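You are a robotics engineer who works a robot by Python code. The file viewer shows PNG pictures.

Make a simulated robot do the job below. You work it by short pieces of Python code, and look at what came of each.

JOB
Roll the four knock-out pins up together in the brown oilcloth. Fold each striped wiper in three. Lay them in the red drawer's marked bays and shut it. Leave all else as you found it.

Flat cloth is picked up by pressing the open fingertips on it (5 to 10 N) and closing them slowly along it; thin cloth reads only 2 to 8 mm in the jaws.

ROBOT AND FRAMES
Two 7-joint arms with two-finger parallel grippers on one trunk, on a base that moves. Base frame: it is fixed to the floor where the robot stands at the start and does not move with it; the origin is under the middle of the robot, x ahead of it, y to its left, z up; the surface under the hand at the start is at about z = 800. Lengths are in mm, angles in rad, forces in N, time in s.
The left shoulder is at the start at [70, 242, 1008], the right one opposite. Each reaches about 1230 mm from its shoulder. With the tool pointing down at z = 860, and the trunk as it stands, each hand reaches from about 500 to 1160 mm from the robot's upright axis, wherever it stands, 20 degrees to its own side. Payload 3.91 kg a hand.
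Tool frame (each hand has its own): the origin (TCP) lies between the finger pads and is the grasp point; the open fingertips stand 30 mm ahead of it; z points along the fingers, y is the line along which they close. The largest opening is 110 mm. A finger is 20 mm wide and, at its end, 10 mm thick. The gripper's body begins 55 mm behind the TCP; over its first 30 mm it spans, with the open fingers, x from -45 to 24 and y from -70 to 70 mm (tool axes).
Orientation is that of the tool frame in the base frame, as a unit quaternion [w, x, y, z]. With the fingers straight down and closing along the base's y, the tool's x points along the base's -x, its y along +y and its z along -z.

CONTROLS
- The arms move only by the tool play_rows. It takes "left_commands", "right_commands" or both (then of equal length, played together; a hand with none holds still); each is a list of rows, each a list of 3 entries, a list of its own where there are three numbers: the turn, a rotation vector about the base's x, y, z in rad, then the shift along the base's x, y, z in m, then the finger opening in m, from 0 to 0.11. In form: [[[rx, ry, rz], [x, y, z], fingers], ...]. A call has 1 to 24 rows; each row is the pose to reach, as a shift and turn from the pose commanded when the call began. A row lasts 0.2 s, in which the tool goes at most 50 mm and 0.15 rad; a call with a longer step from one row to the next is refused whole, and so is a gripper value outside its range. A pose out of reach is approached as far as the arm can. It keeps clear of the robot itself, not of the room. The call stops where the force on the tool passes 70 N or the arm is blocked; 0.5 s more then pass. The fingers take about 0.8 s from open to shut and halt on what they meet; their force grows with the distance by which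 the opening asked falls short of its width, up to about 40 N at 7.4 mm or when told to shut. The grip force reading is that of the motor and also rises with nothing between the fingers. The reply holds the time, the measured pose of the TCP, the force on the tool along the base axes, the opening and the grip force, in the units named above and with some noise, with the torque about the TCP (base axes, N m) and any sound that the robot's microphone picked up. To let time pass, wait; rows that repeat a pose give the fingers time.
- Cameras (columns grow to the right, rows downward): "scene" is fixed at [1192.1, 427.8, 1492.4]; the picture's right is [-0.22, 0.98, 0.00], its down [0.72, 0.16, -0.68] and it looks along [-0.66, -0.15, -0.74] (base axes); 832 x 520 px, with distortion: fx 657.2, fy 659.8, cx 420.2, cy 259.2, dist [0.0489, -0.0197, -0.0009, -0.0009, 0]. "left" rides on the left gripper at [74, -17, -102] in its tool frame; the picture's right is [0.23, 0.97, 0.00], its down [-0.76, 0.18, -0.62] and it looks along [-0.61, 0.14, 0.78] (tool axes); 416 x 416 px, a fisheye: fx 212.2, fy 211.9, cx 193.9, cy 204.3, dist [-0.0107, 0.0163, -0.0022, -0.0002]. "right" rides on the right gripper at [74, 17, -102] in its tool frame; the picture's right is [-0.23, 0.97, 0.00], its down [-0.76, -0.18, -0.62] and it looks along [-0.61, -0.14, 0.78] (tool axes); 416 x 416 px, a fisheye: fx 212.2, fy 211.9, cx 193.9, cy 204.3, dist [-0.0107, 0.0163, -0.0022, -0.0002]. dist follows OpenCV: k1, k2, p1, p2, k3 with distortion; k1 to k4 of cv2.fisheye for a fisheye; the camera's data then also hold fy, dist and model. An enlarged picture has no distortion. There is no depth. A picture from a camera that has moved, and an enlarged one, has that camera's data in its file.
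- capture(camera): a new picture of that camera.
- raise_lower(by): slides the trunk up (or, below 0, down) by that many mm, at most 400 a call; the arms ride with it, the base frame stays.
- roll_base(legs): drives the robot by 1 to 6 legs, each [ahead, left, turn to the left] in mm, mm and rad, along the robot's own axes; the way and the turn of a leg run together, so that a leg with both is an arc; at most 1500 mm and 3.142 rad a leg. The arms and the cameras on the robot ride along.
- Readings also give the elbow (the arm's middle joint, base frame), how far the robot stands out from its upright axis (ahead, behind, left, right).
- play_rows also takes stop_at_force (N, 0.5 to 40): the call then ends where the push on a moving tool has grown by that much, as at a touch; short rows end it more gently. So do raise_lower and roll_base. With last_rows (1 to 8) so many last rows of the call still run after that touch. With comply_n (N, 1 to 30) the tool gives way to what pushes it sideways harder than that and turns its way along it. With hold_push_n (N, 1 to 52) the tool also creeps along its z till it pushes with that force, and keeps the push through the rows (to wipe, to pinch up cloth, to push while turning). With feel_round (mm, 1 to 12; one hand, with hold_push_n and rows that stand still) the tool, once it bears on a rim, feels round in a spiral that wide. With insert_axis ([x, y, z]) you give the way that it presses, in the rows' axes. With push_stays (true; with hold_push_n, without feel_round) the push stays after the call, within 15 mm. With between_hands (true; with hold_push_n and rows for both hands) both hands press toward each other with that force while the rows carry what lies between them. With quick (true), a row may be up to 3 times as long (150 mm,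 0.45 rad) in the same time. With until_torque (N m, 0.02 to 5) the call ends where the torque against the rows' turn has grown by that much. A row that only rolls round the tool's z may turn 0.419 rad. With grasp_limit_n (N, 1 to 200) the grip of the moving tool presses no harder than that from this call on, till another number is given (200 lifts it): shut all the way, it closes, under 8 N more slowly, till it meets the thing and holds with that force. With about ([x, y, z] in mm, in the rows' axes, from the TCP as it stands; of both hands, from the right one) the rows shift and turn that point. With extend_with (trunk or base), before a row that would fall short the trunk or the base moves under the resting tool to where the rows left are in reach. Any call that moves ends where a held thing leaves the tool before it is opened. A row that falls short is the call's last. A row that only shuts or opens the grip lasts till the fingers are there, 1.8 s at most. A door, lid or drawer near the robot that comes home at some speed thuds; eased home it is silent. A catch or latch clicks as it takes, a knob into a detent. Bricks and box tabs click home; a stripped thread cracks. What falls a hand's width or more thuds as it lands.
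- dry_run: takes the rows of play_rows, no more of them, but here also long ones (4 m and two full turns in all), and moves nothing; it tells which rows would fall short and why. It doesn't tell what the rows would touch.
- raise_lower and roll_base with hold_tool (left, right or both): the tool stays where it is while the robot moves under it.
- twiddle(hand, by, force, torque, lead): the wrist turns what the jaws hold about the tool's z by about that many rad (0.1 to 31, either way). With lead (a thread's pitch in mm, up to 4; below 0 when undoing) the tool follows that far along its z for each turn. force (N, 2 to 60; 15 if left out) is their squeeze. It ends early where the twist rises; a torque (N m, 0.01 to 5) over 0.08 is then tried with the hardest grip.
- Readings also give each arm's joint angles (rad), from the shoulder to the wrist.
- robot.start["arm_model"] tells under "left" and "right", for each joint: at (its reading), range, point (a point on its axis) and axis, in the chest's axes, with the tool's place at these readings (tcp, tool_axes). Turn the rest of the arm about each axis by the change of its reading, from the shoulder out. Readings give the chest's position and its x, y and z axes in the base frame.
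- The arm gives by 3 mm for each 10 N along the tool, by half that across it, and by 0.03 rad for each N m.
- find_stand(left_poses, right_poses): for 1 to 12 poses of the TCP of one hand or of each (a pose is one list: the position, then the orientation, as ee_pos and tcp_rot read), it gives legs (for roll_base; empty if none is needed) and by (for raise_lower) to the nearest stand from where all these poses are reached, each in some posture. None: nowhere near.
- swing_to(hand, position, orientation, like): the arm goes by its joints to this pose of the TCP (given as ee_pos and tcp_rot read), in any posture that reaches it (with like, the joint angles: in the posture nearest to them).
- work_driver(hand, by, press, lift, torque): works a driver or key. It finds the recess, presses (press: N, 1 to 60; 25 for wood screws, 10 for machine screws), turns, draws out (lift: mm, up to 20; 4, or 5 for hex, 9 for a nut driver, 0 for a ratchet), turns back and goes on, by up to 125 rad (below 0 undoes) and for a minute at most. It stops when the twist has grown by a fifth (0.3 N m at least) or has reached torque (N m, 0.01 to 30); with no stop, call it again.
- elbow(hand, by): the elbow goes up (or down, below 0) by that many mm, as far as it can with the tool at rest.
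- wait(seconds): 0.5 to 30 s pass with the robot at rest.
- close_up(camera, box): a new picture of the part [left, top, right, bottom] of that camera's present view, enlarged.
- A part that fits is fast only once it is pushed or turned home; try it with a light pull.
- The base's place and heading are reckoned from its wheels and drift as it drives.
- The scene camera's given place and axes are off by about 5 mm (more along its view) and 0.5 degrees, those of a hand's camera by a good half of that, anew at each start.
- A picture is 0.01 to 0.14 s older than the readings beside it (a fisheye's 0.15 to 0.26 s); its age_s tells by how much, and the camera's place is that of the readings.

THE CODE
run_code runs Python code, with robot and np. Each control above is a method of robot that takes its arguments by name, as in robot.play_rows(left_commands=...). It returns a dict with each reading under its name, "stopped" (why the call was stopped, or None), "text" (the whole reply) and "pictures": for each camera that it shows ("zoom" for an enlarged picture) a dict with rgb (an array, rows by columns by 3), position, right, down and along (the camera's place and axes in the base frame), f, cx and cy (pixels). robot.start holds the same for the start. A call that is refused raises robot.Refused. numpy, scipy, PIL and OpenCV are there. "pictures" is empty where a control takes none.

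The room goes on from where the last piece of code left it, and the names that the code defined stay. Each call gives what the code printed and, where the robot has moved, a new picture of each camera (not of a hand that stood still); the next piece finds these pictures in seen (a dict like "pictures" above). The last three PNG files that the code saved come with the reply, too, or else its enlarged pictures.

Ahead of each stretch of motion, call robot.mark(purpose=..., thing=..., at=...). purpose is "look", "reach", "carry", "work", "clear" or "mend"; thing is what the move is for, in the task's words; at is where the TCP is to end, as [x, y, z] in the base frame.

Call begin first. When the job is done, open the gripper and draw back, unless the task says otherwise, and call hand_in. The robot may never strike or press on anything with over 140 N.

Request:
begin()

```text
The code runs in /workdir/runs/start0.
clock: 0.0
left_ee_pos: [652.3, 645.6, 1014.0]
left_tcp_rot: [-0.001, -0.001, 1.0, 0.0]
left_ft_force: [0.0, 0.0, 0.0]
left_ft_torque: [0.0, 0.0, 0.0]
left_opening: 109.9
left_gripper_force: 0.0
left_joint angles: [2.475, 1.374, -2.218, 1.744, 1.763, -1.778, 0.335]
left_elbow: [171.0, 767.0, 1100.0]
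right_ee_pos: [738.4, -45.7, 990.4]
right_tcp_rot: [-0.001, 0.0, 1.0, -0.001]
right_ft_force: [0.0, 0.0, 0.0]
right_ft_torque: [0.0, 0.0, 0.0]
right_opening: 109.9
right_gripper_force: 0.0
right_joint angles: [1.792, 0.572, -1.515, 1.789, -1.356, 1.696, -1.904]
right_elbow: [533.0, -504.0, 1114.0]
trunk travel left (down, up): [-453.0, 487.0]
robot x, y, heading: [-0.8, 1.8, 0.0]
stands out: [790.0, 270.0, 850.0, 580.0]
chest position: [8.6, 3.3, 1007.3]
chest axes: [[1.0, -0.0001, -0.0085], [0.0001, 1.0, -0.0033], [0.0085, 0.0033, 1.0]]
at 0 s; pictures: scene, right, left
```

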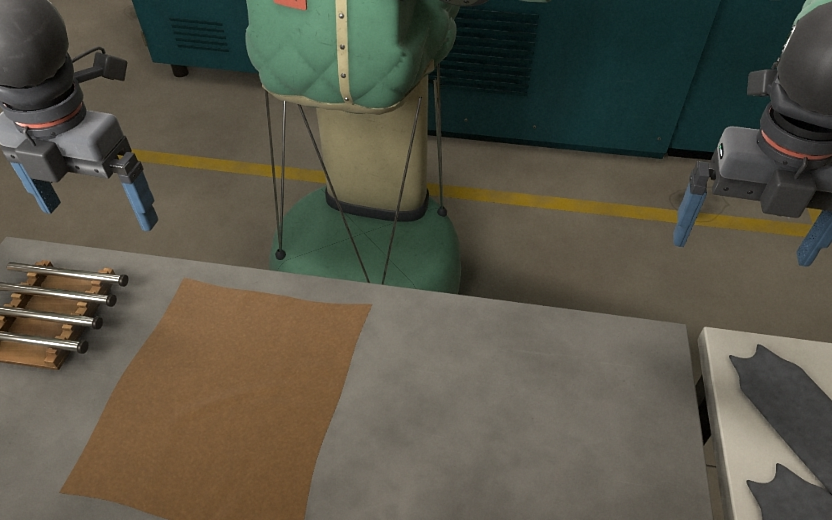

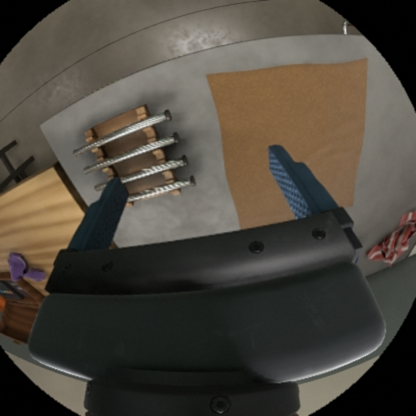

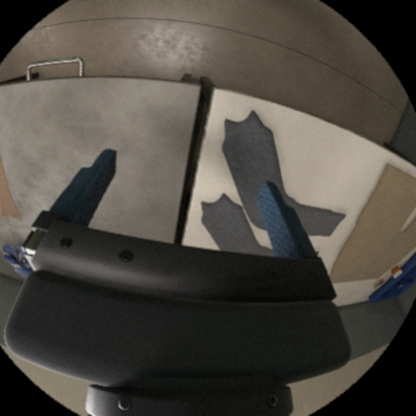

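```python
import json
print(robot.start.keys())
for k,v in robot.start['pictures'].items():
    print(k,{a:(b if a!='rgb' else b.shape) for a,b in v.items()})
print(robot.start['arm_model'])
from PIL import Image
for c in ['right','left']:
    Image.fromarray(robot.start['pictures'][c]['rgb']).resize((1248,1248),Image.LANCZOS).save(f'{c}_big.png')
Image.fromarray(robot.start['pictures']['scene']['rgb']).resize((1664,1040),Image.LANCZOS).save(f'scene_big.png')
```

```text
dict_keys(['stopped', 'text', 'clock', 'left_ee_pos', 'left_tcp_rot', 'left_ft_force', 'left_ft_torque', 'left_opening', 'left_gripper_force', 'left_joint angles', 'left_elbow', 'right_ee_pos', 'right_tcp_rot', 'right_ft_force', 'right_ft_torque', 'right_opening', 'right_gripper_force', 'right_joint angles', 'right_elbow', 'trunk travel left (down, up)', 'robot x, y, heading', 'stands out', 'chest position', 'chest axes', 'pictures', 'arm_model'])
scene {'position': array([1192.1,  427.8, 1492.4]), 'right': array([-0.2203,  0.9754,  0.    ]), 'down': array([ 0.7195,  0.1625, -0.6752]), 'along': array([-0.6586, -0.1487, -0.7376]), 'f': 657.2, 'cx': 420.2, 'cy': 259.2, 'fy': 659.8, 'dist': array([ 0.0489, -0.0197, -0.0009, -0.0009,  0.    ]), 'model': 'radial', 'age_s': 0.102, 'rgb': (520, 832, 3)}
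right {'position': array([ 665.2,  -28. , 1094.3]), 'right': array([ 2.281e-01,  9.737e-01, -5.000e-04]), 'down': array([ 0.7621, -0.1781,  0.6224]), 'along': array([ 0.6059, -0.1424, -0.7827]), 'f': 212.2, 'cx': 193.9, 'cy': 204.3, 'fy': 211.9, 'dist': array([-0.0107,  0.0163, -0.0022, -0.0002]), 'model': 'fisheye', 'age_s': 0.194, 'rgb': (416, 416, 3)}
left {'position': array([ 578.1,  627.9, 1116.2]), 'right': array([-0.2275,  0.9738,  0.0024]), 'down': array([0.7627, 0.1766, 0.6222]), 'along': array([ 0.6054,  0.1434, -0.7829]), 'f': 212.2, 'cx': 193.9, 'cy': 204.3, 'fy': 211.9, 'dist': array([-0.0107,  0.0163, -0.0022, -0.0002]), 'model': 'fisheye', 'age_s': 0.216, 'rgb': (416, 416, 3)}
{'left': {'at': [2.47435, 1.3741, -2.21884, 1.74289, 1.76278, -1.77832, 0.3351], 'range': [[-1.15192, 2.96706], [-0.40143, 2.56563], [-2.56563, 2.56563], [0.03491, 2.51327], [-2.86234, 2.86234], [-2.00713, 2.00713], [-3.00197, 3.00197]], 'point': [[61.4, 152.6, 1.8], [61.4, 239.2, 2.1], [80.8, 398.2, 27.6], [161.6, 763.5, 96.6], [319.2, 746.9, 138.7], [632.0, 637.5, 212.5], [632.8, 637.9, 157.5]], 'axis': [[0.0, -1.0, -0.0033], [-0.7907, -0.002, 0.6121], [-0.1196, -0.9802, -0.1577], [0.2681, 0.1211, -0.9558], [-0.9213, 0.3222, -0.2176], [-0.3275, -0.9448, -0.012], [-0.0151, -0.0074, 0.9999]], 'slides': [False, False, False, False, False, False, False], 'tcp': [634.8, 638.9, 22.6], 'tool_axes': [[-0.9999, -0.0012, -0.0151], [-0.0013, 1.0, 0.0074], [0.0151, 0.0074, -0.9999]]}, 'right': {'at': [1.79245, 0.57212, -1.51442, 1.78966, -1.35525, 1.69646, -1.90485], 'range': [[-1.15192, 2.96706], [-0.40143, 2.56563], [-2.56563, 2.56563], [0.03491, 2.51327], [-2.86234, 2.86234], [-2.00713, 2.00713], [-3.00197, 3.00197]], 'point': [[61.4, -159.2, 0.7], [61.4, -245.8, 0.5], [194.3, -333.7, 31.3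], [523.2, -507.8, 110.0], [608.7, -371.0, 139.9], [718.4, -53.1, 185.9], [719.3, -52.8, 130.9]], 'axis': [[0.0, -1.0, -0.0033], [0.2282, 0.0032, -0.9736], [0.8186, -0.542, 0.1901], [-0.2575, -0.0506, 0.9649], [0.3233, 0.9365, 0.1354], [-0.9446, 0.328, -0.0133], [0.0159, 0.0052, -0.9999]], 'slides': [False, False, False, False, False, False, False], 'tcp': [721.4, -52.1, -4.1], 'tool_axes': [[-0.9999, 0.0002, -0.0159], [0.0001, 1.0, 0.0052], [0.0159, 0.0052, -0.9999]]}}
at 0 s; pictures: right_big.png, left_big.png, scene_big.png
```

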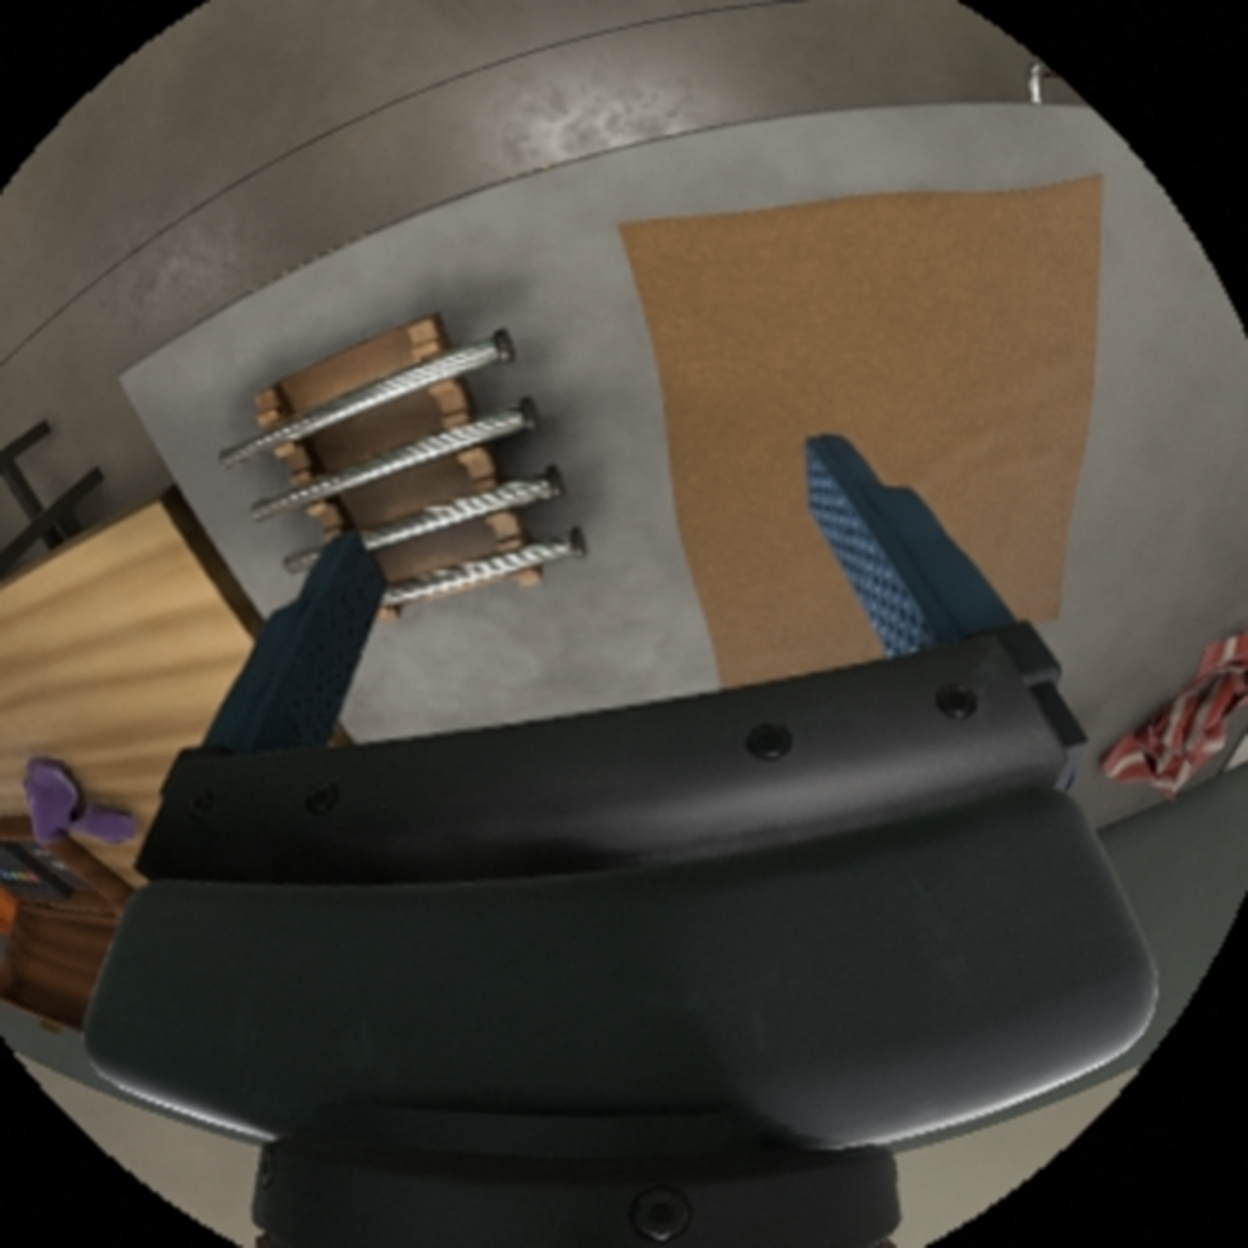

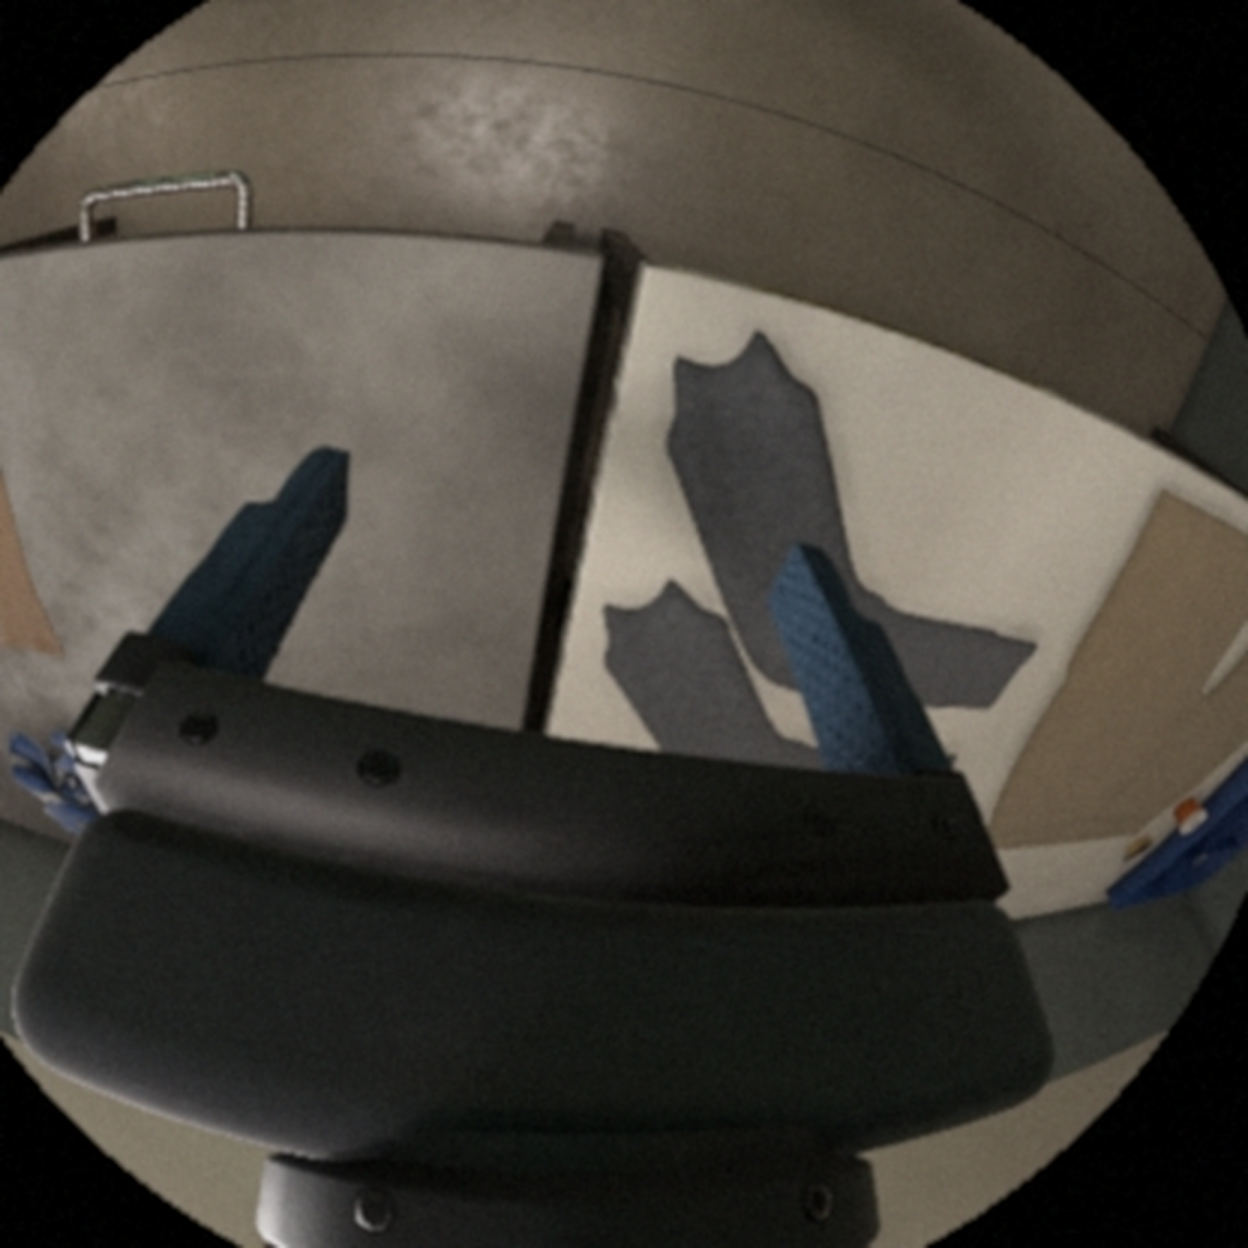

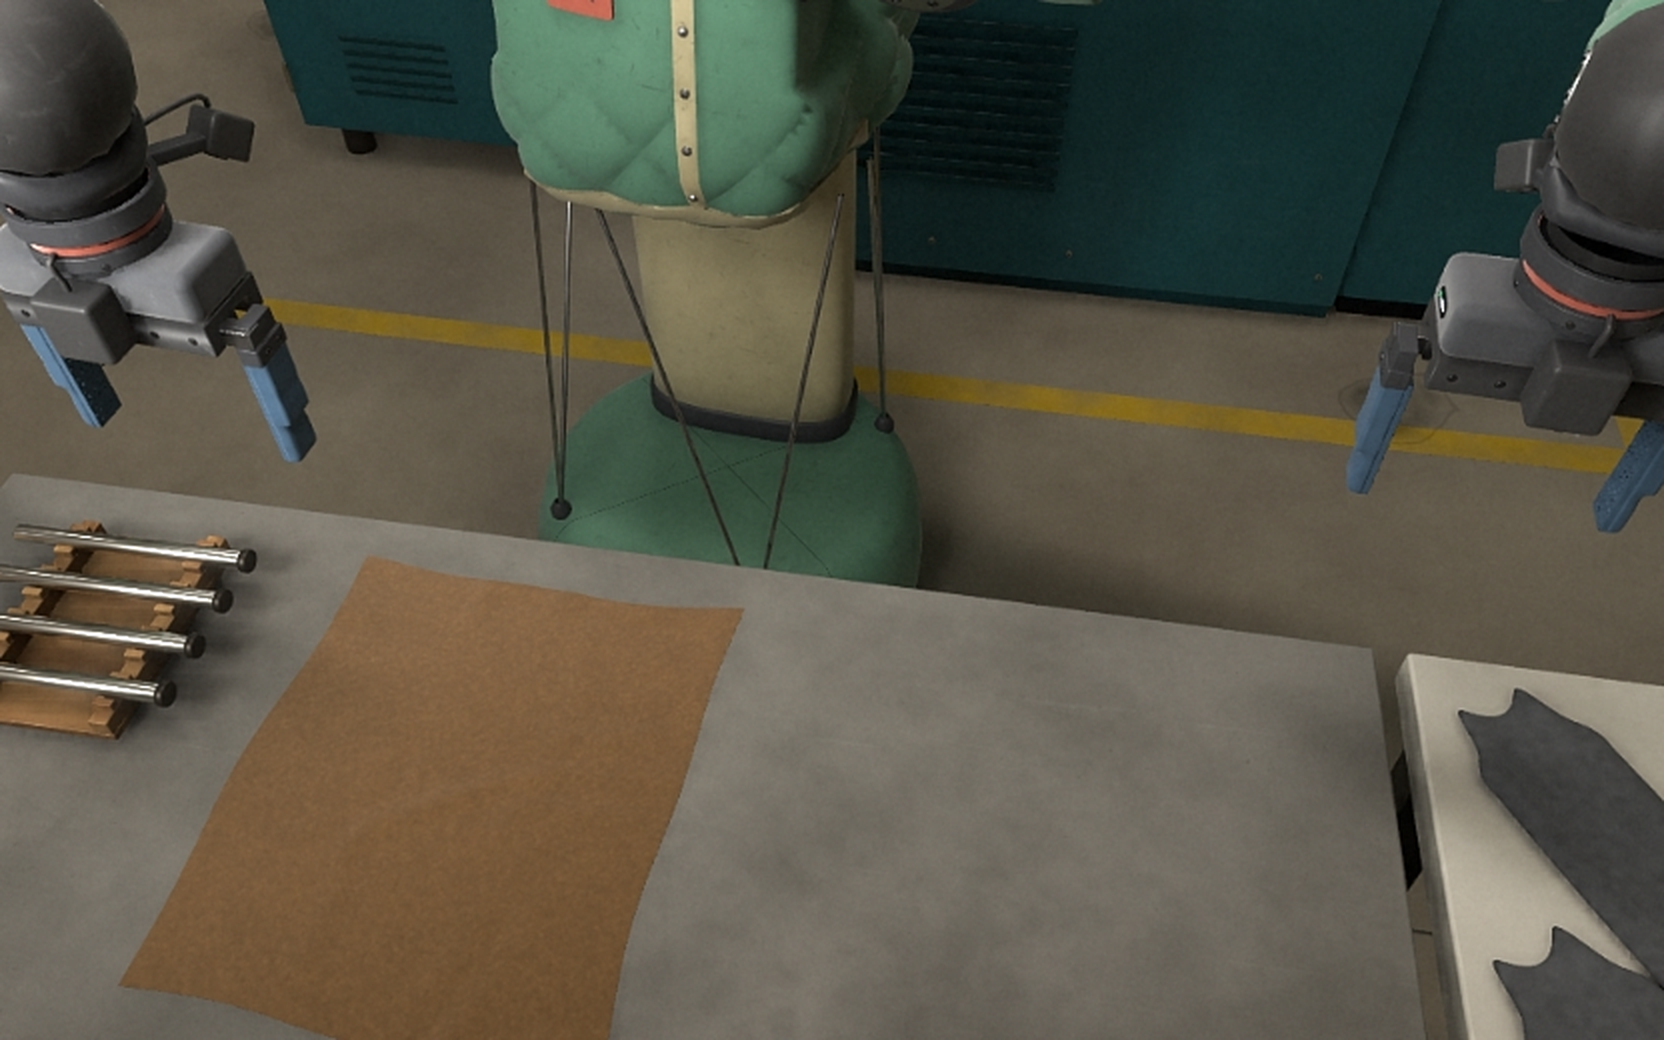

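```python
import cv2, numpy as np
from PIL import Image, ImageDraw
from scipy.spatial.transform import Rotation as Rot
np.set_printoptions(precision=3,suppress=True,linewidth=160)
def camR(p): 
    return np.array([p['right'],p['down'],p['along']],float)
def proj(p,P):
    P=np.atleast_2d(np.asarray(P,float)); c=(P-np.asarray(p['position']))@camR(p).T
    fx=p['f']; fy=p.get('fy',fx); d=p.get('dist'); m=p.get('model')
    if m=='fisheye':
        r=np.hypot(c[:,0],c[:,1]); th=np.arctan2(r,c[:,2])
        td=th*(1+d[0]*th**2+d[1]*th**4+d[2]*th**6+d[3]*th**8); s=td/np.maximum(r,1e-9)
        uv=np.stack([fx*c[:,0]*s+p['cx'],fy*c[:,1]*s+p['cy']],1); uv[th>1.5]=-1e4
        return uv
    x=c[:,0]/c[:,2]; y=c[:,1]/c[:,2]
    if d is not None and m=='radial':
        r2=x*x+y*y; k=1+d[0]*r2+d[1]*r2**2+d[4]*r2**3
        bad=r2>1.2
        x,y=x*k+2*d[2]*x*y+d[3]*(r2+2*x*x), y*k+d[2]*(r2+2*y*y)+2*d[3]*x*y
        x=np.where(bad,-100,x)
    uv=np.stack([fx*x+p['cx'],fy*y+p['cy']],1); uv[c[:,2]<=0]=-1e4
    return uv
def ray(p,uv):
    uv=np.atleast_2d(np.asarray(uv,float)); fx=p['f']; fy=p.get('fy',fx); d=p.get('dist'); m=p.get('model')
    x=(uv[:,0]-p['cx'])/fx; y=(uv[:,1]-p['cy'])/fy
    if m=='fisheye':
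        td=np.hypot(x,y); th=td.copy()
        for _ in range(20): th=td/(1+d[0]*th**2+d[1]*th**4+d[2]*th**6+d[3]*th**8)
        s=np.sin(th)/np.maximum(td,1e-9); c=np.stack([x*s,y*s,np.cos(th)],1)
    else:
        if d is not None and m=='radial':
            u=cv2.undistortPoints(np.stack([x,y],1)[:,None,:],np.eye(3),np.asarray(d,float))[:,0]; x,y=u[:,0],u[:,1]
        c=np.stack([x,y,np.ones_like(x)],1); c/=np.linalg.norm(c,axis=1)[:,None]
    return c@camR(p)
def onz(p,uv,z=800):
    r=ray(p,uv); o=np.asarray(p['position'],float); t=(z-o[2])/r[:,2]; return o+r*t[:,None]
def tri(obs):
    A=np.zeros((3,3)); b=np.zeros(3); L=[]
    for p,uv in obs:
        r=ray(p,uv)[0]; o=np.asarray(p['position'],float); M=np.eye(3)-np.outer(r,r); A+=M; b+=M@o; L.append((M,o))
    X=np.linalg.solve(A,b); return X,[round(float(np.linalg.norm(M@(X-o))),1) for M,o in L]
def top(p,x0,x1,y0,y1,z=800,s=1.5,grid=50,name=None,gain=1.0):
    # picture: columns = +y , rows = +x (as the scene camera sees it)
    ys=np.arange(y0,y1,1/s); xs=np.arange(x0,x1,1/s); Y,X=np.meshgrid(ys,xs)
    uv=proj(p,np.stack([X.ravel(),Y.ravel(),np.full(X.size,z)],1)).astype(np.float32)
    im=cv2.remap(p['rgb'],uv[:,0].reshape(X.shape),uv[:,1].reshape(X.shape),cv2.INTER_CUBIC)
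    im=np.clip(im.astype(float)*gain,0,255).astype(np.uint8)
    if grid:
        ov=im.copy()
        for x in range(int(np.ceil(x0/grid))*grid,int(x1),grid):
            r=int(round((x-x0)*s)); cv2.line(ov,(0,r),(im.shape[1],r),(0,255,255),1)
        for y in range(int(np.ceil(y0/grid))*grid,int(y1),grid):
            c=int(round((y-y0)*s)); cv2.line(ov,(c,0),(c,im.shape[0]),(0,255,255),1)
        im=cv2.addWeighted(ov,.3,im,.7,0)
        for x in range(int(np.ceil(x0/grid))*grid,int(x1),grid):
            cv2.putText(im,str(x),(2,int((x-x0)*s)-2),0,.4,(255,255,0),1)
        for y in range(int(np.ceil(y0/grid))*grid,int(y1),grid):
            cv2.putText(im,str(y),(int((y-y0)*s)+2,12),0,.4,(255,255,0),1)
    if name: Image.fromarray(im).save(name)
    return im
S0=robot.start['pictures']
for c in ['scene','right','left']:
    top(S0[c],400,1400,-400,1000,s=1,name=f'top_{c}.png',gain=1.3)
```

```text
at 0 s; pictures: top_scene.png, top_right.png, top_left.png
```

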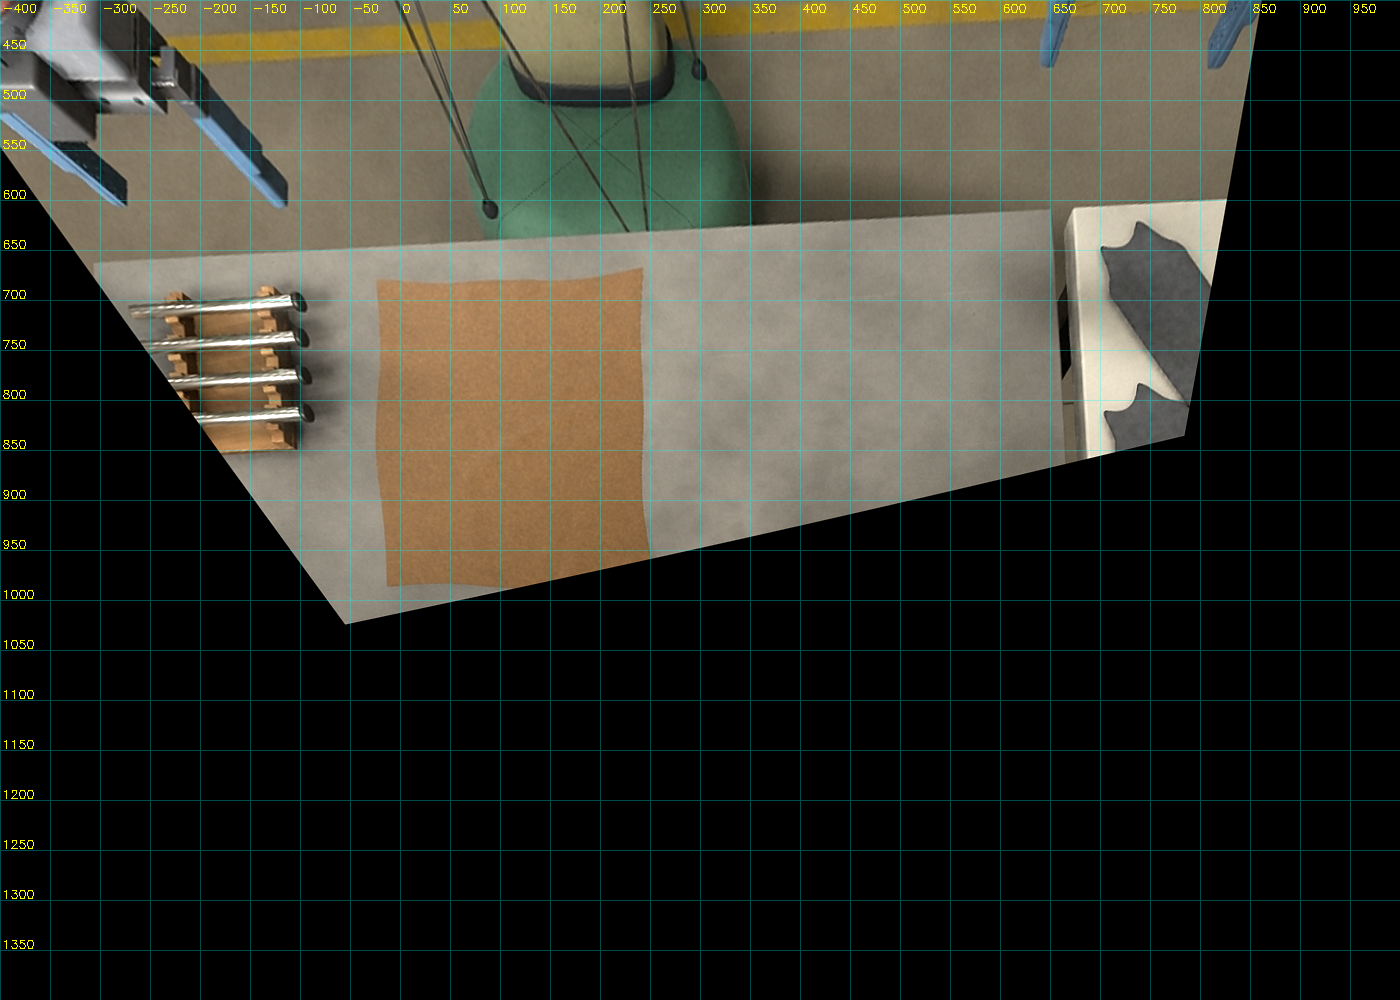

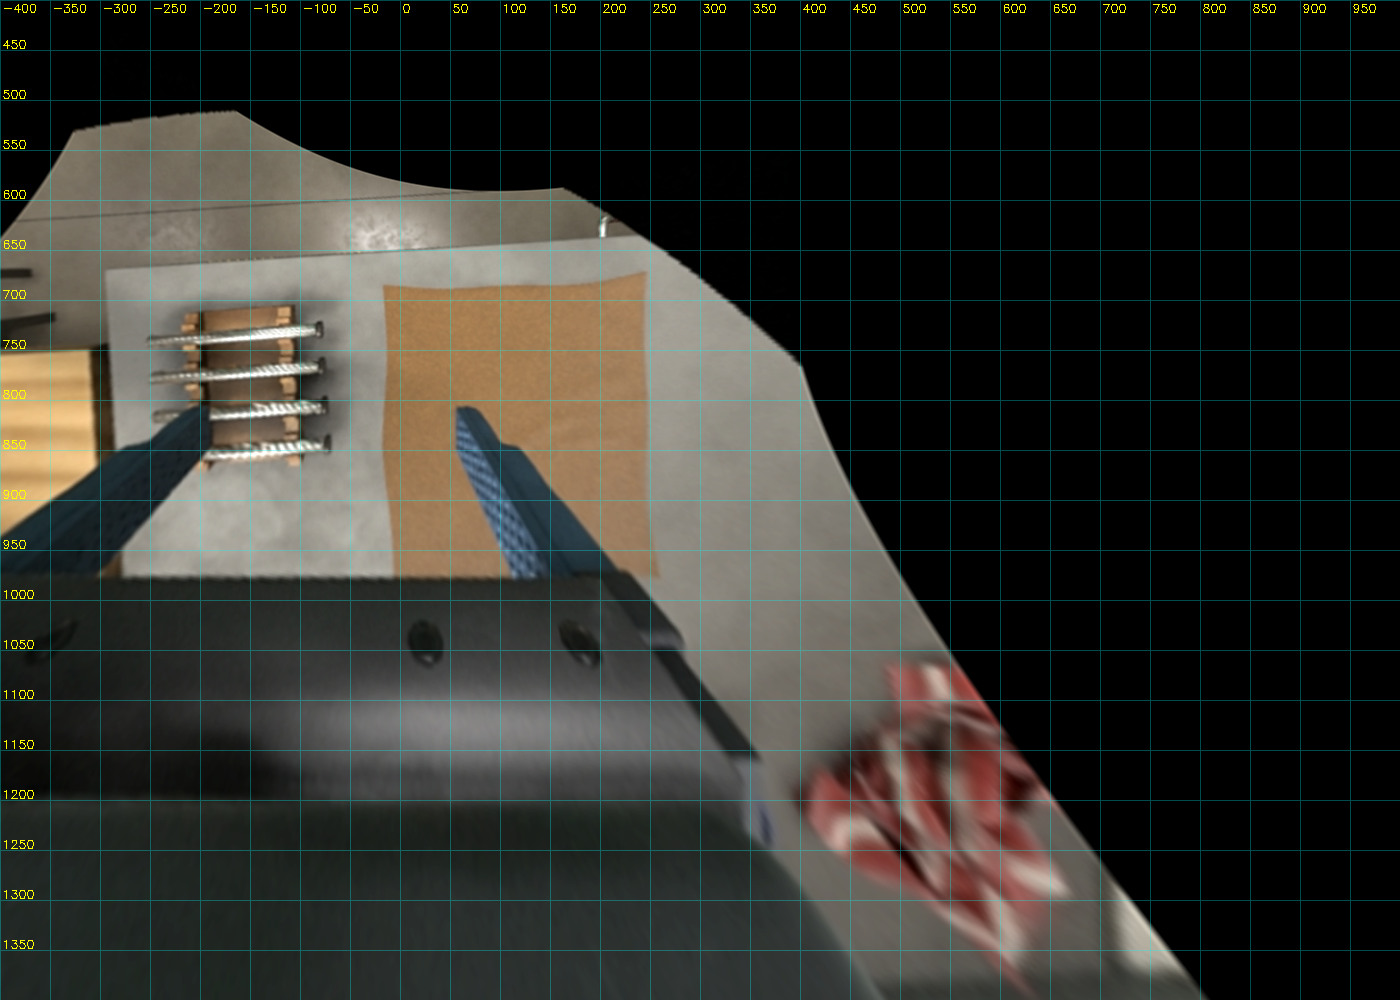

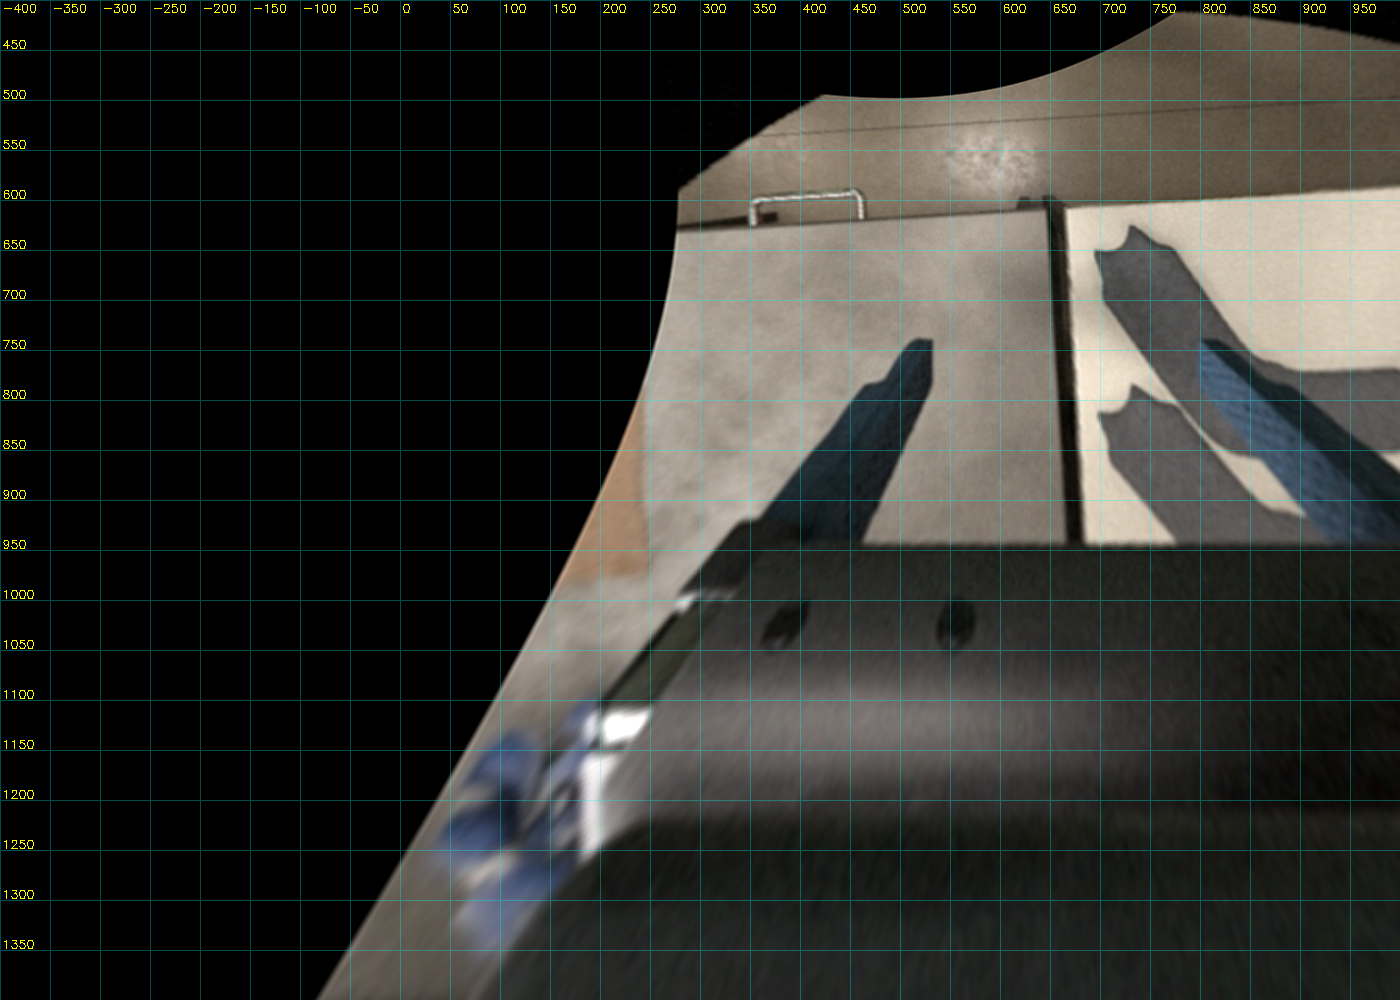

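```python
def cu(cam,box,name=None,gain=1.0):
    r=robot.close_up(camera=cam,box=[int(b) for b in box]); p=r['pictures']['zoom']
    if name: Image.fromarray(np.clip(p['rgb']*float(gain),0,255).astype(np.uint8)).save(name)
    return p
z1=cu('scene',[0,245,160,385],'z1.png')
z2=cu('right',[60,90,210,220],'z2.png')
z3=cu('left',[0,30,110,110],'z3.png',1.8)
for z in (z1,z2,z3): print({a:(b if a!='rgb' else b.shape) for a,b in z.items()})
```

```text
{'position': array([1192.1,  427.8, 1492.4]), 'right': array([-0.22 ,  0.975,  0.   ]), 'down': array([ 0.72 ,  0.163, -0.675]), 'along': array([-0.659, -0.149, -0.738]), 'f': 2465.0, 'cx': 1562.6, 'cy': 52.2, 'age_s': 0.102, 'rgb': (518, 832, 3)}
{'position': array([ 665.2,  -28. , 1094.3]), 'right': array([ 0.228,  0.974, -0.001]), 'down': array([ 0.762, -0.178,  0.622]), 'along': array([ 0.606, -0.142, -0.783]), 'f': 454.0, 'cx': 377.3, 'cy': 349.7, 'age_s': 0.194, 'rgb': (416, 416, 3)}
{'position': array([ 578.1,  627.9, 1116.2]), 'right': array([-0.228,  0.974,  0.002]), 'down': array([0.763, 0.177, 0.622]), 'along': array([ 0.605,  0.143, -0.783]), 'f': 245.6, 'cx': 526.5, 'cy': 526.5, 'age_s': 0.216, 'rgb': (416, 416, 3)}
at 0 s; pictures: z1.png, z2.png, z3.png
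```

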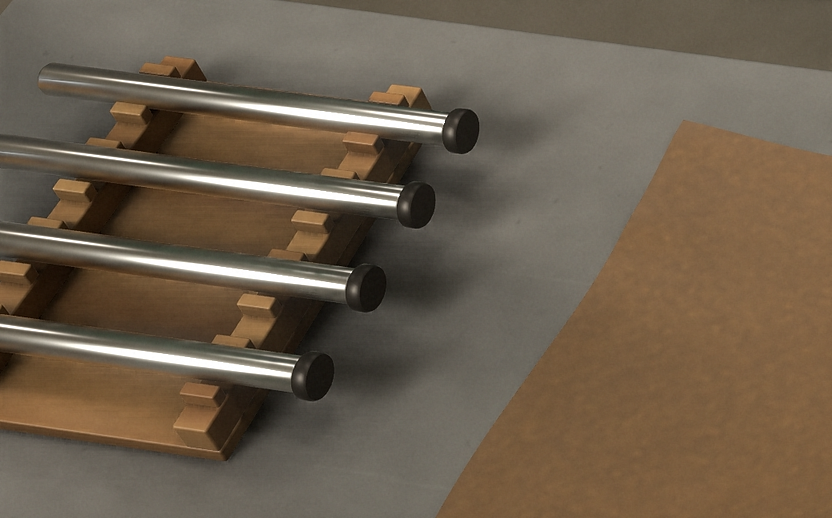

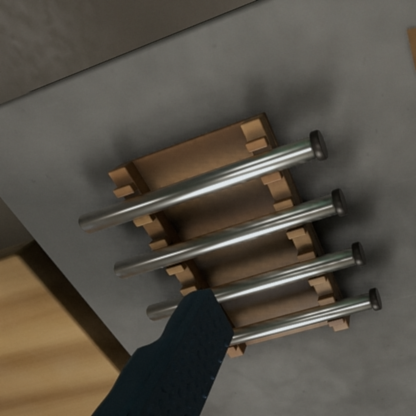

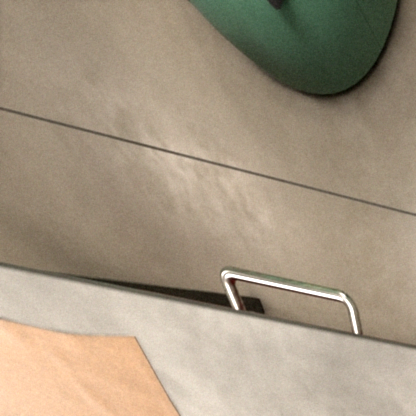

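```python
for a,b in [((461,130),(318,145)),((416,205),(338,203)),((366,288),(359,254)),((313,376),(375,299))]:
    print('head',tri([(z1,a),(z2,b)]))
print('tail',tri([(z1,(45,78)),(z2,(81,224))]))
print('corner',tri([(z1,(685,121)),(z2,(408,27))]))
z4=cu('right',[340,190,416,290],'z4.png',1.5)
z5=cu('left',[0,220,70,300],'z5.png',1.5)
z6=cu('right',[320,0,400,60],'z6.png',1.5)
```

```text
head (array([723.49 , -75.77 , 831.377]), [1.2, 1.2])
head (array([757.179, -74.284, 830.257]), [1.1, 1.1])
head (array([792.719, -71.315, 829.742]), [1.9, 1.9])
head (array([828.383, -69.329, 828.971]), [2.0, 2.0])
tail (array([ 734.38 , -232.95 ,  830.278]), [2.8, 2.8])
corner (array([684.407, -16.726, 807.458]), [0.7, 0.7])
at 0 s; pictures: z4.png, z5.png, z6.png
```

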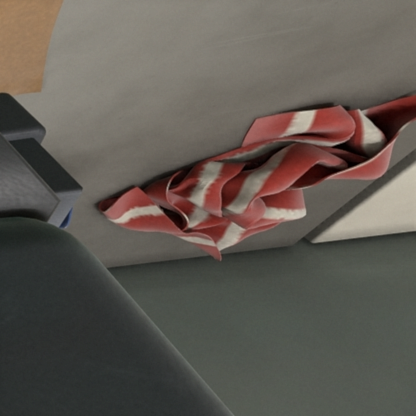

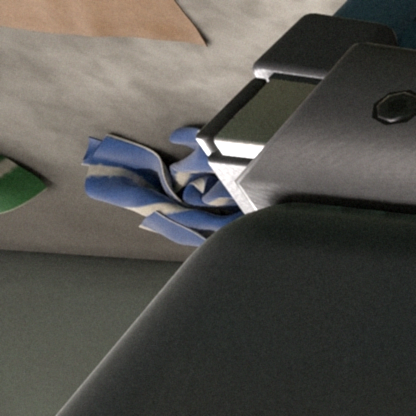

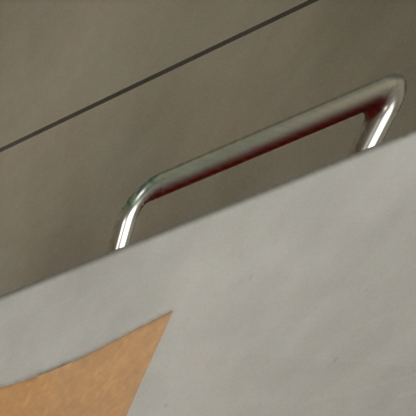

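```python
print(tri([(z3,(227,274)),(z6,(150,190))]),tri([(z3,(347,298)),(z6,(393,88))]))
z7=cu('left',[0,170,120,330],'z7.png',1.5)
z8=cu('right',[0,150,140,380],'z8.png',1.5)
z9=cu('right',[300,130,416,330],'z9.png',1.5)
print(onz(z5,[(45,183),(85,160),(0,250),(190,260)]), onz(z4,[(100,207),(218,260),(250,140),(415,100),(110,267),(295,245)]))
```

```text
(array([605.687, 280.048, 711.796]), [0.4, 0.4]) (array([596.89 , 409.157, 709.118]), [0.3, 0.3])
[[1238.472    3.919  800.   ]
 [1182.121   66.885  800.   ]
 [1418.481 -134.621  800.   ]
 [1396.226   78.192  800.   ]] [[1207.527  399.501  800.   ]
 [1399.273  629.155  800.   ]
 [1105.684  505.116  800.   ]
 [1075.637  626.899  800.   ]
 [1386.555  481.173  800.   ]
 [1374.606  710.253  800.   ]]
at 0 s; pictures: z7.png, z8.png, z9.png
```

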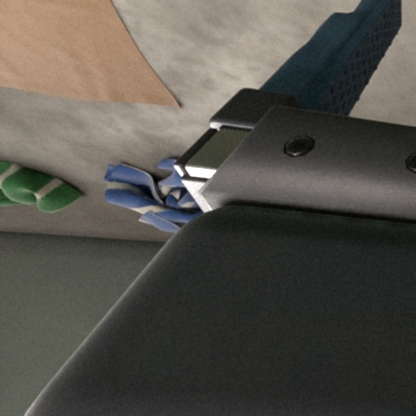

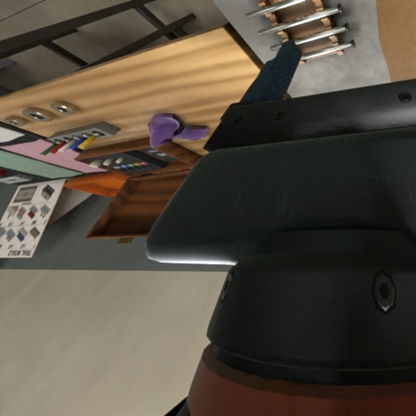

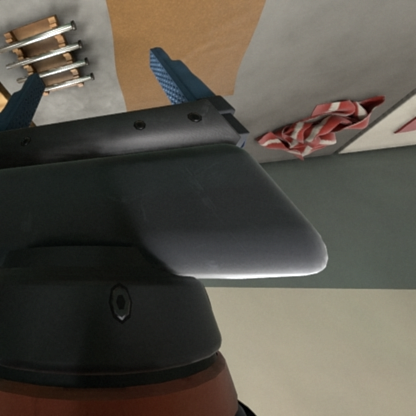

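```python
from scipy.spatial.transform import Slerp
def q2R(q): return Rot.from_quat([q[1],q[2],q[3],q[0]])
def R2q(R): q=R.as_quat(); return [float(q[3]),float(q[0]),float(q[1]),float(q[2])]
DOWN=Rot.from_matrix(np.diag([-1.,1,-1]))
def ori(yaw=0,ry=0,rx=0,post=0):
    """tool down, turned by yaw about z; then leaned about base y (ry>0: body toward +x) and base x (rx>0: body toward -y); then all turned by post"""
    d=np.radians
    return Rot.from_rotvec([0,0,d(post)])*Rot.from_rotvec([d(rx),0,0])*Rot.from_rotvec([0,d(ry),0])*Rot.from_rotvec([0,0,d(yaw)])*DOWN
def tcp(tip,R): return np.asarray(tip,float)-30*R.apply([0,0,1])
last=dict(robot.start)
cmd={h:[np.array(last[h+'_ee_pos'],float),q2R(last[h+'_tcp_rot']),110.] for h in('left','right')}
def sync(h):
    cmd[h][0]=np.array(last[h+'_ee_pos'],float); cmd[h][1]=q2R(last[h+'_tcp_rot'])
def upd(r):
    for k,v in r.items():
        if k!='pictures': last[k]=v
    return r
def tip(h): return np.array(last[h+'_ee_pos'])+30*q2R(last[h+'_tcp_rot']).apply([0,0,1])
def show(hs=('left','right')):
    for h in hs:
        print(h,'tcp',np.round(last[h+'_ee_pos'],1),'tip',np.round(tip(h),1),'F',last[h+'_ft_force'],'open',last[h+'_opening'],'gf',last[h+'_gripper_force'],'q',np.round(last[h+'_joint angles'],2),'err',np.round(np.array(last[h+'_ee_pos'])-cmd[h][0],1))
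    if last.get('stopped'): print('STOPPED',last['stopped'])
def dense(h,wps,blend=25):
    """wps: list of (pos,R,open); None keeps the former value. Corners are rounded."""
    P=[cmd[h][0].copy()];Rs=[cmd[h][1]];O=[cmd[h][2]]
    for w in wps:
        w=list(w)+[None]*(3-len(w))
        P.append(P[-1] if w[0] is None else np.array(w[0],float)); Rs.append(Rs[-1] if w[1] is None else w[1]); O.append(O[-1] if w[2] is None else float(w[2]))
    P=np.array(P); n=len(P)-1; K=60
    u=np.linspace(0,n,n*K+1); pos=np.stack([np.interp(u,np.arange(n+1),P[:,i]) for i in range(3)],1)
    for i in range(1,n):
        la=np.linalg.norm(P[i]-P[i-1]); lb=np.linalg.norm(P[i+1]-P[i])
        if min(la,lb)<1e-3 or blend<=0: continue
        fa=min(.5,blend/la); fb=min(.5,blend/lb); A=P[i]+(P[i-1]-P[i])*fa; B=P[i]+(P[i+1]-P[i])*fb
        m=(u>=i-fa)&(u<=i+fb); t=np.where(u[m]<i,.5*(u[m]-(i-fa))/fa,.5+.5*(u[m]-i)/fb)[:,None]
        pos[m]=(1-t)**2*A+2*t*(1-t)*P[i]+t*t*B
    R=Slerp(np.arange(n+1),Rot.concatenate(Rs))(u)
    return u,pos,R,np.interp(u,np.arange(n+1),O)
def plan(L=None,R=None,v=40,w=.135,vo=25,blend=25,ease=True):
    W={h:x for h,x in(('left',L),('right',R)) if x is not None}
    D={h:dense(h,x,blend) for h,x in W.items()}
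    u=list(D.values())[0][0]; assert all(len(d[0])==len(u) for d in D.values())
    vv=np.array(v,float)[np.minimum(u[:-1].astype(int),len(v)-1)] if np.ndim(v) else v
    c=np.zeros(len(u)-1)+1e-9
    for h,(u,p,r,o) in D.items():
        c=np.maximum(c,np.linalg.norm(np.diff(p,axis=0),axis=1)/vv); c=np.maximum(c,(r[1:]*r[:-1].inv()).magnitude()/w); c=np.maximum(c,np.abs(np.diff(o))/vo)
    s=np.r_[0,np.cumsum(c)]; T=s[-1]
    if ease and T>2.5:
        n=int(np.ceil(T+1)); st=np.ones(n); st[0]=.55; st[-1]=.4; t=np.cumsum(st)/st.sum()*T
    else:
        n=max(1,int(np.ceil(T-1e-6))); t=np.arange(1,n+1)/n*T
    uu=np.clip(np.interp(t,s,u),0,u[-1]); out={}
    for h,(u,p,r,o) in D.items():
        rr=Slerp(u,r)(uu); out[h]=[(np.array([np.interp(x,u,p[:,i]) for i in range(3)]),rr[k],float(np.interp(x,u,o))) for k,x in enumerate(uu)]
    return out
def rows(h,poses):
    return [[[float(a) for a in (r*cmd[h][1].inv()).as_rotvec()],[float(a) for a in (p-cmd[h][0])/1000],float(np.clip(o,0,110))/1000] for p,r,o in poses]
def play(pl,quiet=True,**kw):
    n=len(list(pl.values())[0]); k=int(np.ceil(n/24)); b=np.linspace(0,n,k+1).round().astype(int)
    for i in range(k):
        a={h+'_commands':rows(h,ps[b[i]:b[i+1]]) for h,ps in pl.items()}
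        r=upd(robot.play_rows(**a,**kw))
        for h,ps in pl.items(): cmd[h]=[ps[b[i+1]-1][0].copy(),ps[b[i+1]-1][1],ps[b[i+1]-1][2]]
        if not quiet: print(r['text'])
        if r['stopped'] or 'hold_push_n' in kw or 'comply_n' in kw:
            for h in pl: sync(h)
        if r['stopped']: print('stopped:',r['stopped']); break
    return r
def go(L=None,R=None,v=40,w=.135,vo=25,blend=25,ease=True,**kw): return play(plan(L,R,v,w,vo,blend,ease),**kw)
def dry(L=None,R=None):
    a={}
    for h,x in(('left',L),('right',R)):
        if x is not None: a[h+'_commands']=rows(h,[(np.array(w[0],float),w[1],50) for w in x])
    print(robot.dry_run(**a)['text'])
def mark(purpose,thing,at): robot.mark(purpose=purpose,thing=thing,at=[float(a) for a in at])
dry(R=[((729,-151,900),ori(-86.5)),((729,-151,847),ori(-86.5)),((735,112,900),ori(-88)),((735,112,900),ori(-180)),((735,112,840),ori(-268))])
dry(R=[((729,-151,900),ori(93.5)),((729,-151,847),ori(93.5)),((735,112,840),ori(92))])
```

```text
right hand would fall short: row 5 (row 5: joint 7 at its end (1 is at the shoulder); short by 5.0 mm and 0.367 rad; another posture of the arm reaches the last pose; with extend_with the robot looks for a place from which the rows are in reach)
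right hand would fall short: row 1, 2, 3 (row 1: joint 7 at its end (1 is at the shoulder); short by 49.0 mm and 0.593 rad; another posture of the arm reaches the last pose; with extend_with the robot looks for a place from which the rows are in reach)
at 0 s; pictures: scene
```

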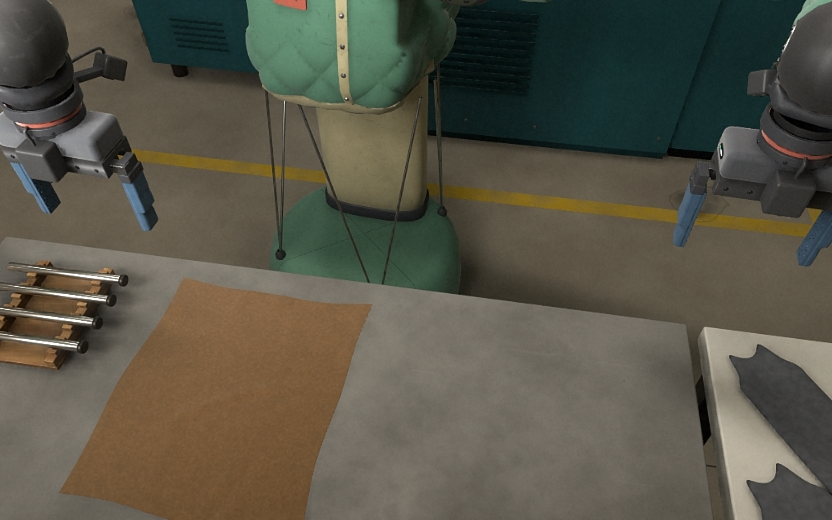

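```python
def play(pl,quiet=True,**kw):
    n=len(list(pl.values())[0]); k=int(np.ceil(n/24))
    tot=max(sum((ps[i+1][1]*ps[i][1].inv()).magnitude() for i in range(n-1)) for ps in pl.values()) if n>1 else 0
    if k==1 and tot>2.95 and any(np.linalg.norm(np.diff([r[0] for r in rows(h,ps)],axis=0),axis=1).max()>1 for h,ps in pl.items()): k=2
    b=np.linspace(0,n,k+1).round().astype(int)
    for i in range(k):
        a={h+'_commands':rows(h,ps[b[i]:b[i+1]]) for h,ps in pl.items()}
        r=upd(robot.play_rows(**a,**kw))
        for h,ps in pl.items(): cmd[h]=[ps[b[i+1]-1][0].copy(),ps[b[i+1]-1][1],ps[b[i+1]-1][2]]
        if not quiet: print(r['text'])
        if r['stopped'] or 'hold_push_n' in kw or 'comply_n' in kw:
            for h in pl: sync(h)
        if r['stopped']: print('stopped:',r['stopped']); break
    return r
mark('reach','knock-out pin 1',(728,-151.5,847))
r=go(R=[((728,-151.5,895),ori(-86.5),28)],quiet=False)
show(['right'])
za=cu('right',[110,70,270,230],'za.png',1.3)
zb=cu('scene',[0,170,200,385],'zb.png')
```

```text
clock: 3.9
left_ee_pos: [652.0, 645.8, 1014.2]
left_tcp_rot: [-0.002, -0.001, 1.0, 0.0]
left_ft_force: [0.2, -0.2, 0.3]
left_ft_torque: [0.02, 0.02, 0.01]
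left_opening: 109.9
left_gripper_force: 0.1
left_joint angles: [2.473, 1.375, -2.22, 1.742, 1.763, -1.777, 0.333]
left_elbow: [171.0, 767.0, 1100.0]
right_ee_pos: [727.0, -152.5, 896.6]
right_tcp_rot: [0.001, 0.686, 0.727, -0.002]
right_ft_force: [0.0, -0.6, 0.3]
right_ft_torque: [0.08, 0.01, 0.0]
right_opening: 28.1
right_gripper_force: 0.1
right_joint angles: [1.761, 0.771, -1.648, 1.916, -1.429, 1.574, -0.489]
right_elbow: [477.0, -593.0, 1084.1]
right joints allow a turn about the tool's z of: [3.491, -2.443]
trunk travel left (down, up): [-453.0, 487.0]
robot x, y, heading: [-0.8, 1.8, 0.0]
stands out: [780.0, 270.0, 850.0, 670.0]
chest position: [8.2, 2.5, 1007.9]
chest axes: [[1.0, -0.0002, -0.0081], [0.0001, 1.0, -0.0025], [0.0081, 0.0025, 1.0]]
right tcp [ 727.  -152.5  896.6] tip [ 727.  -152.6  866.6] F [0.0, -0.6, 0.3] open 28.1 gf 0.1 q [ 1.76  0.77 -1.65  1.92 -1.43  1.57 -0.49] err [-1.  -1.   1.6]
at 4 s; pictures: scene, right, za.png, zb.png
```

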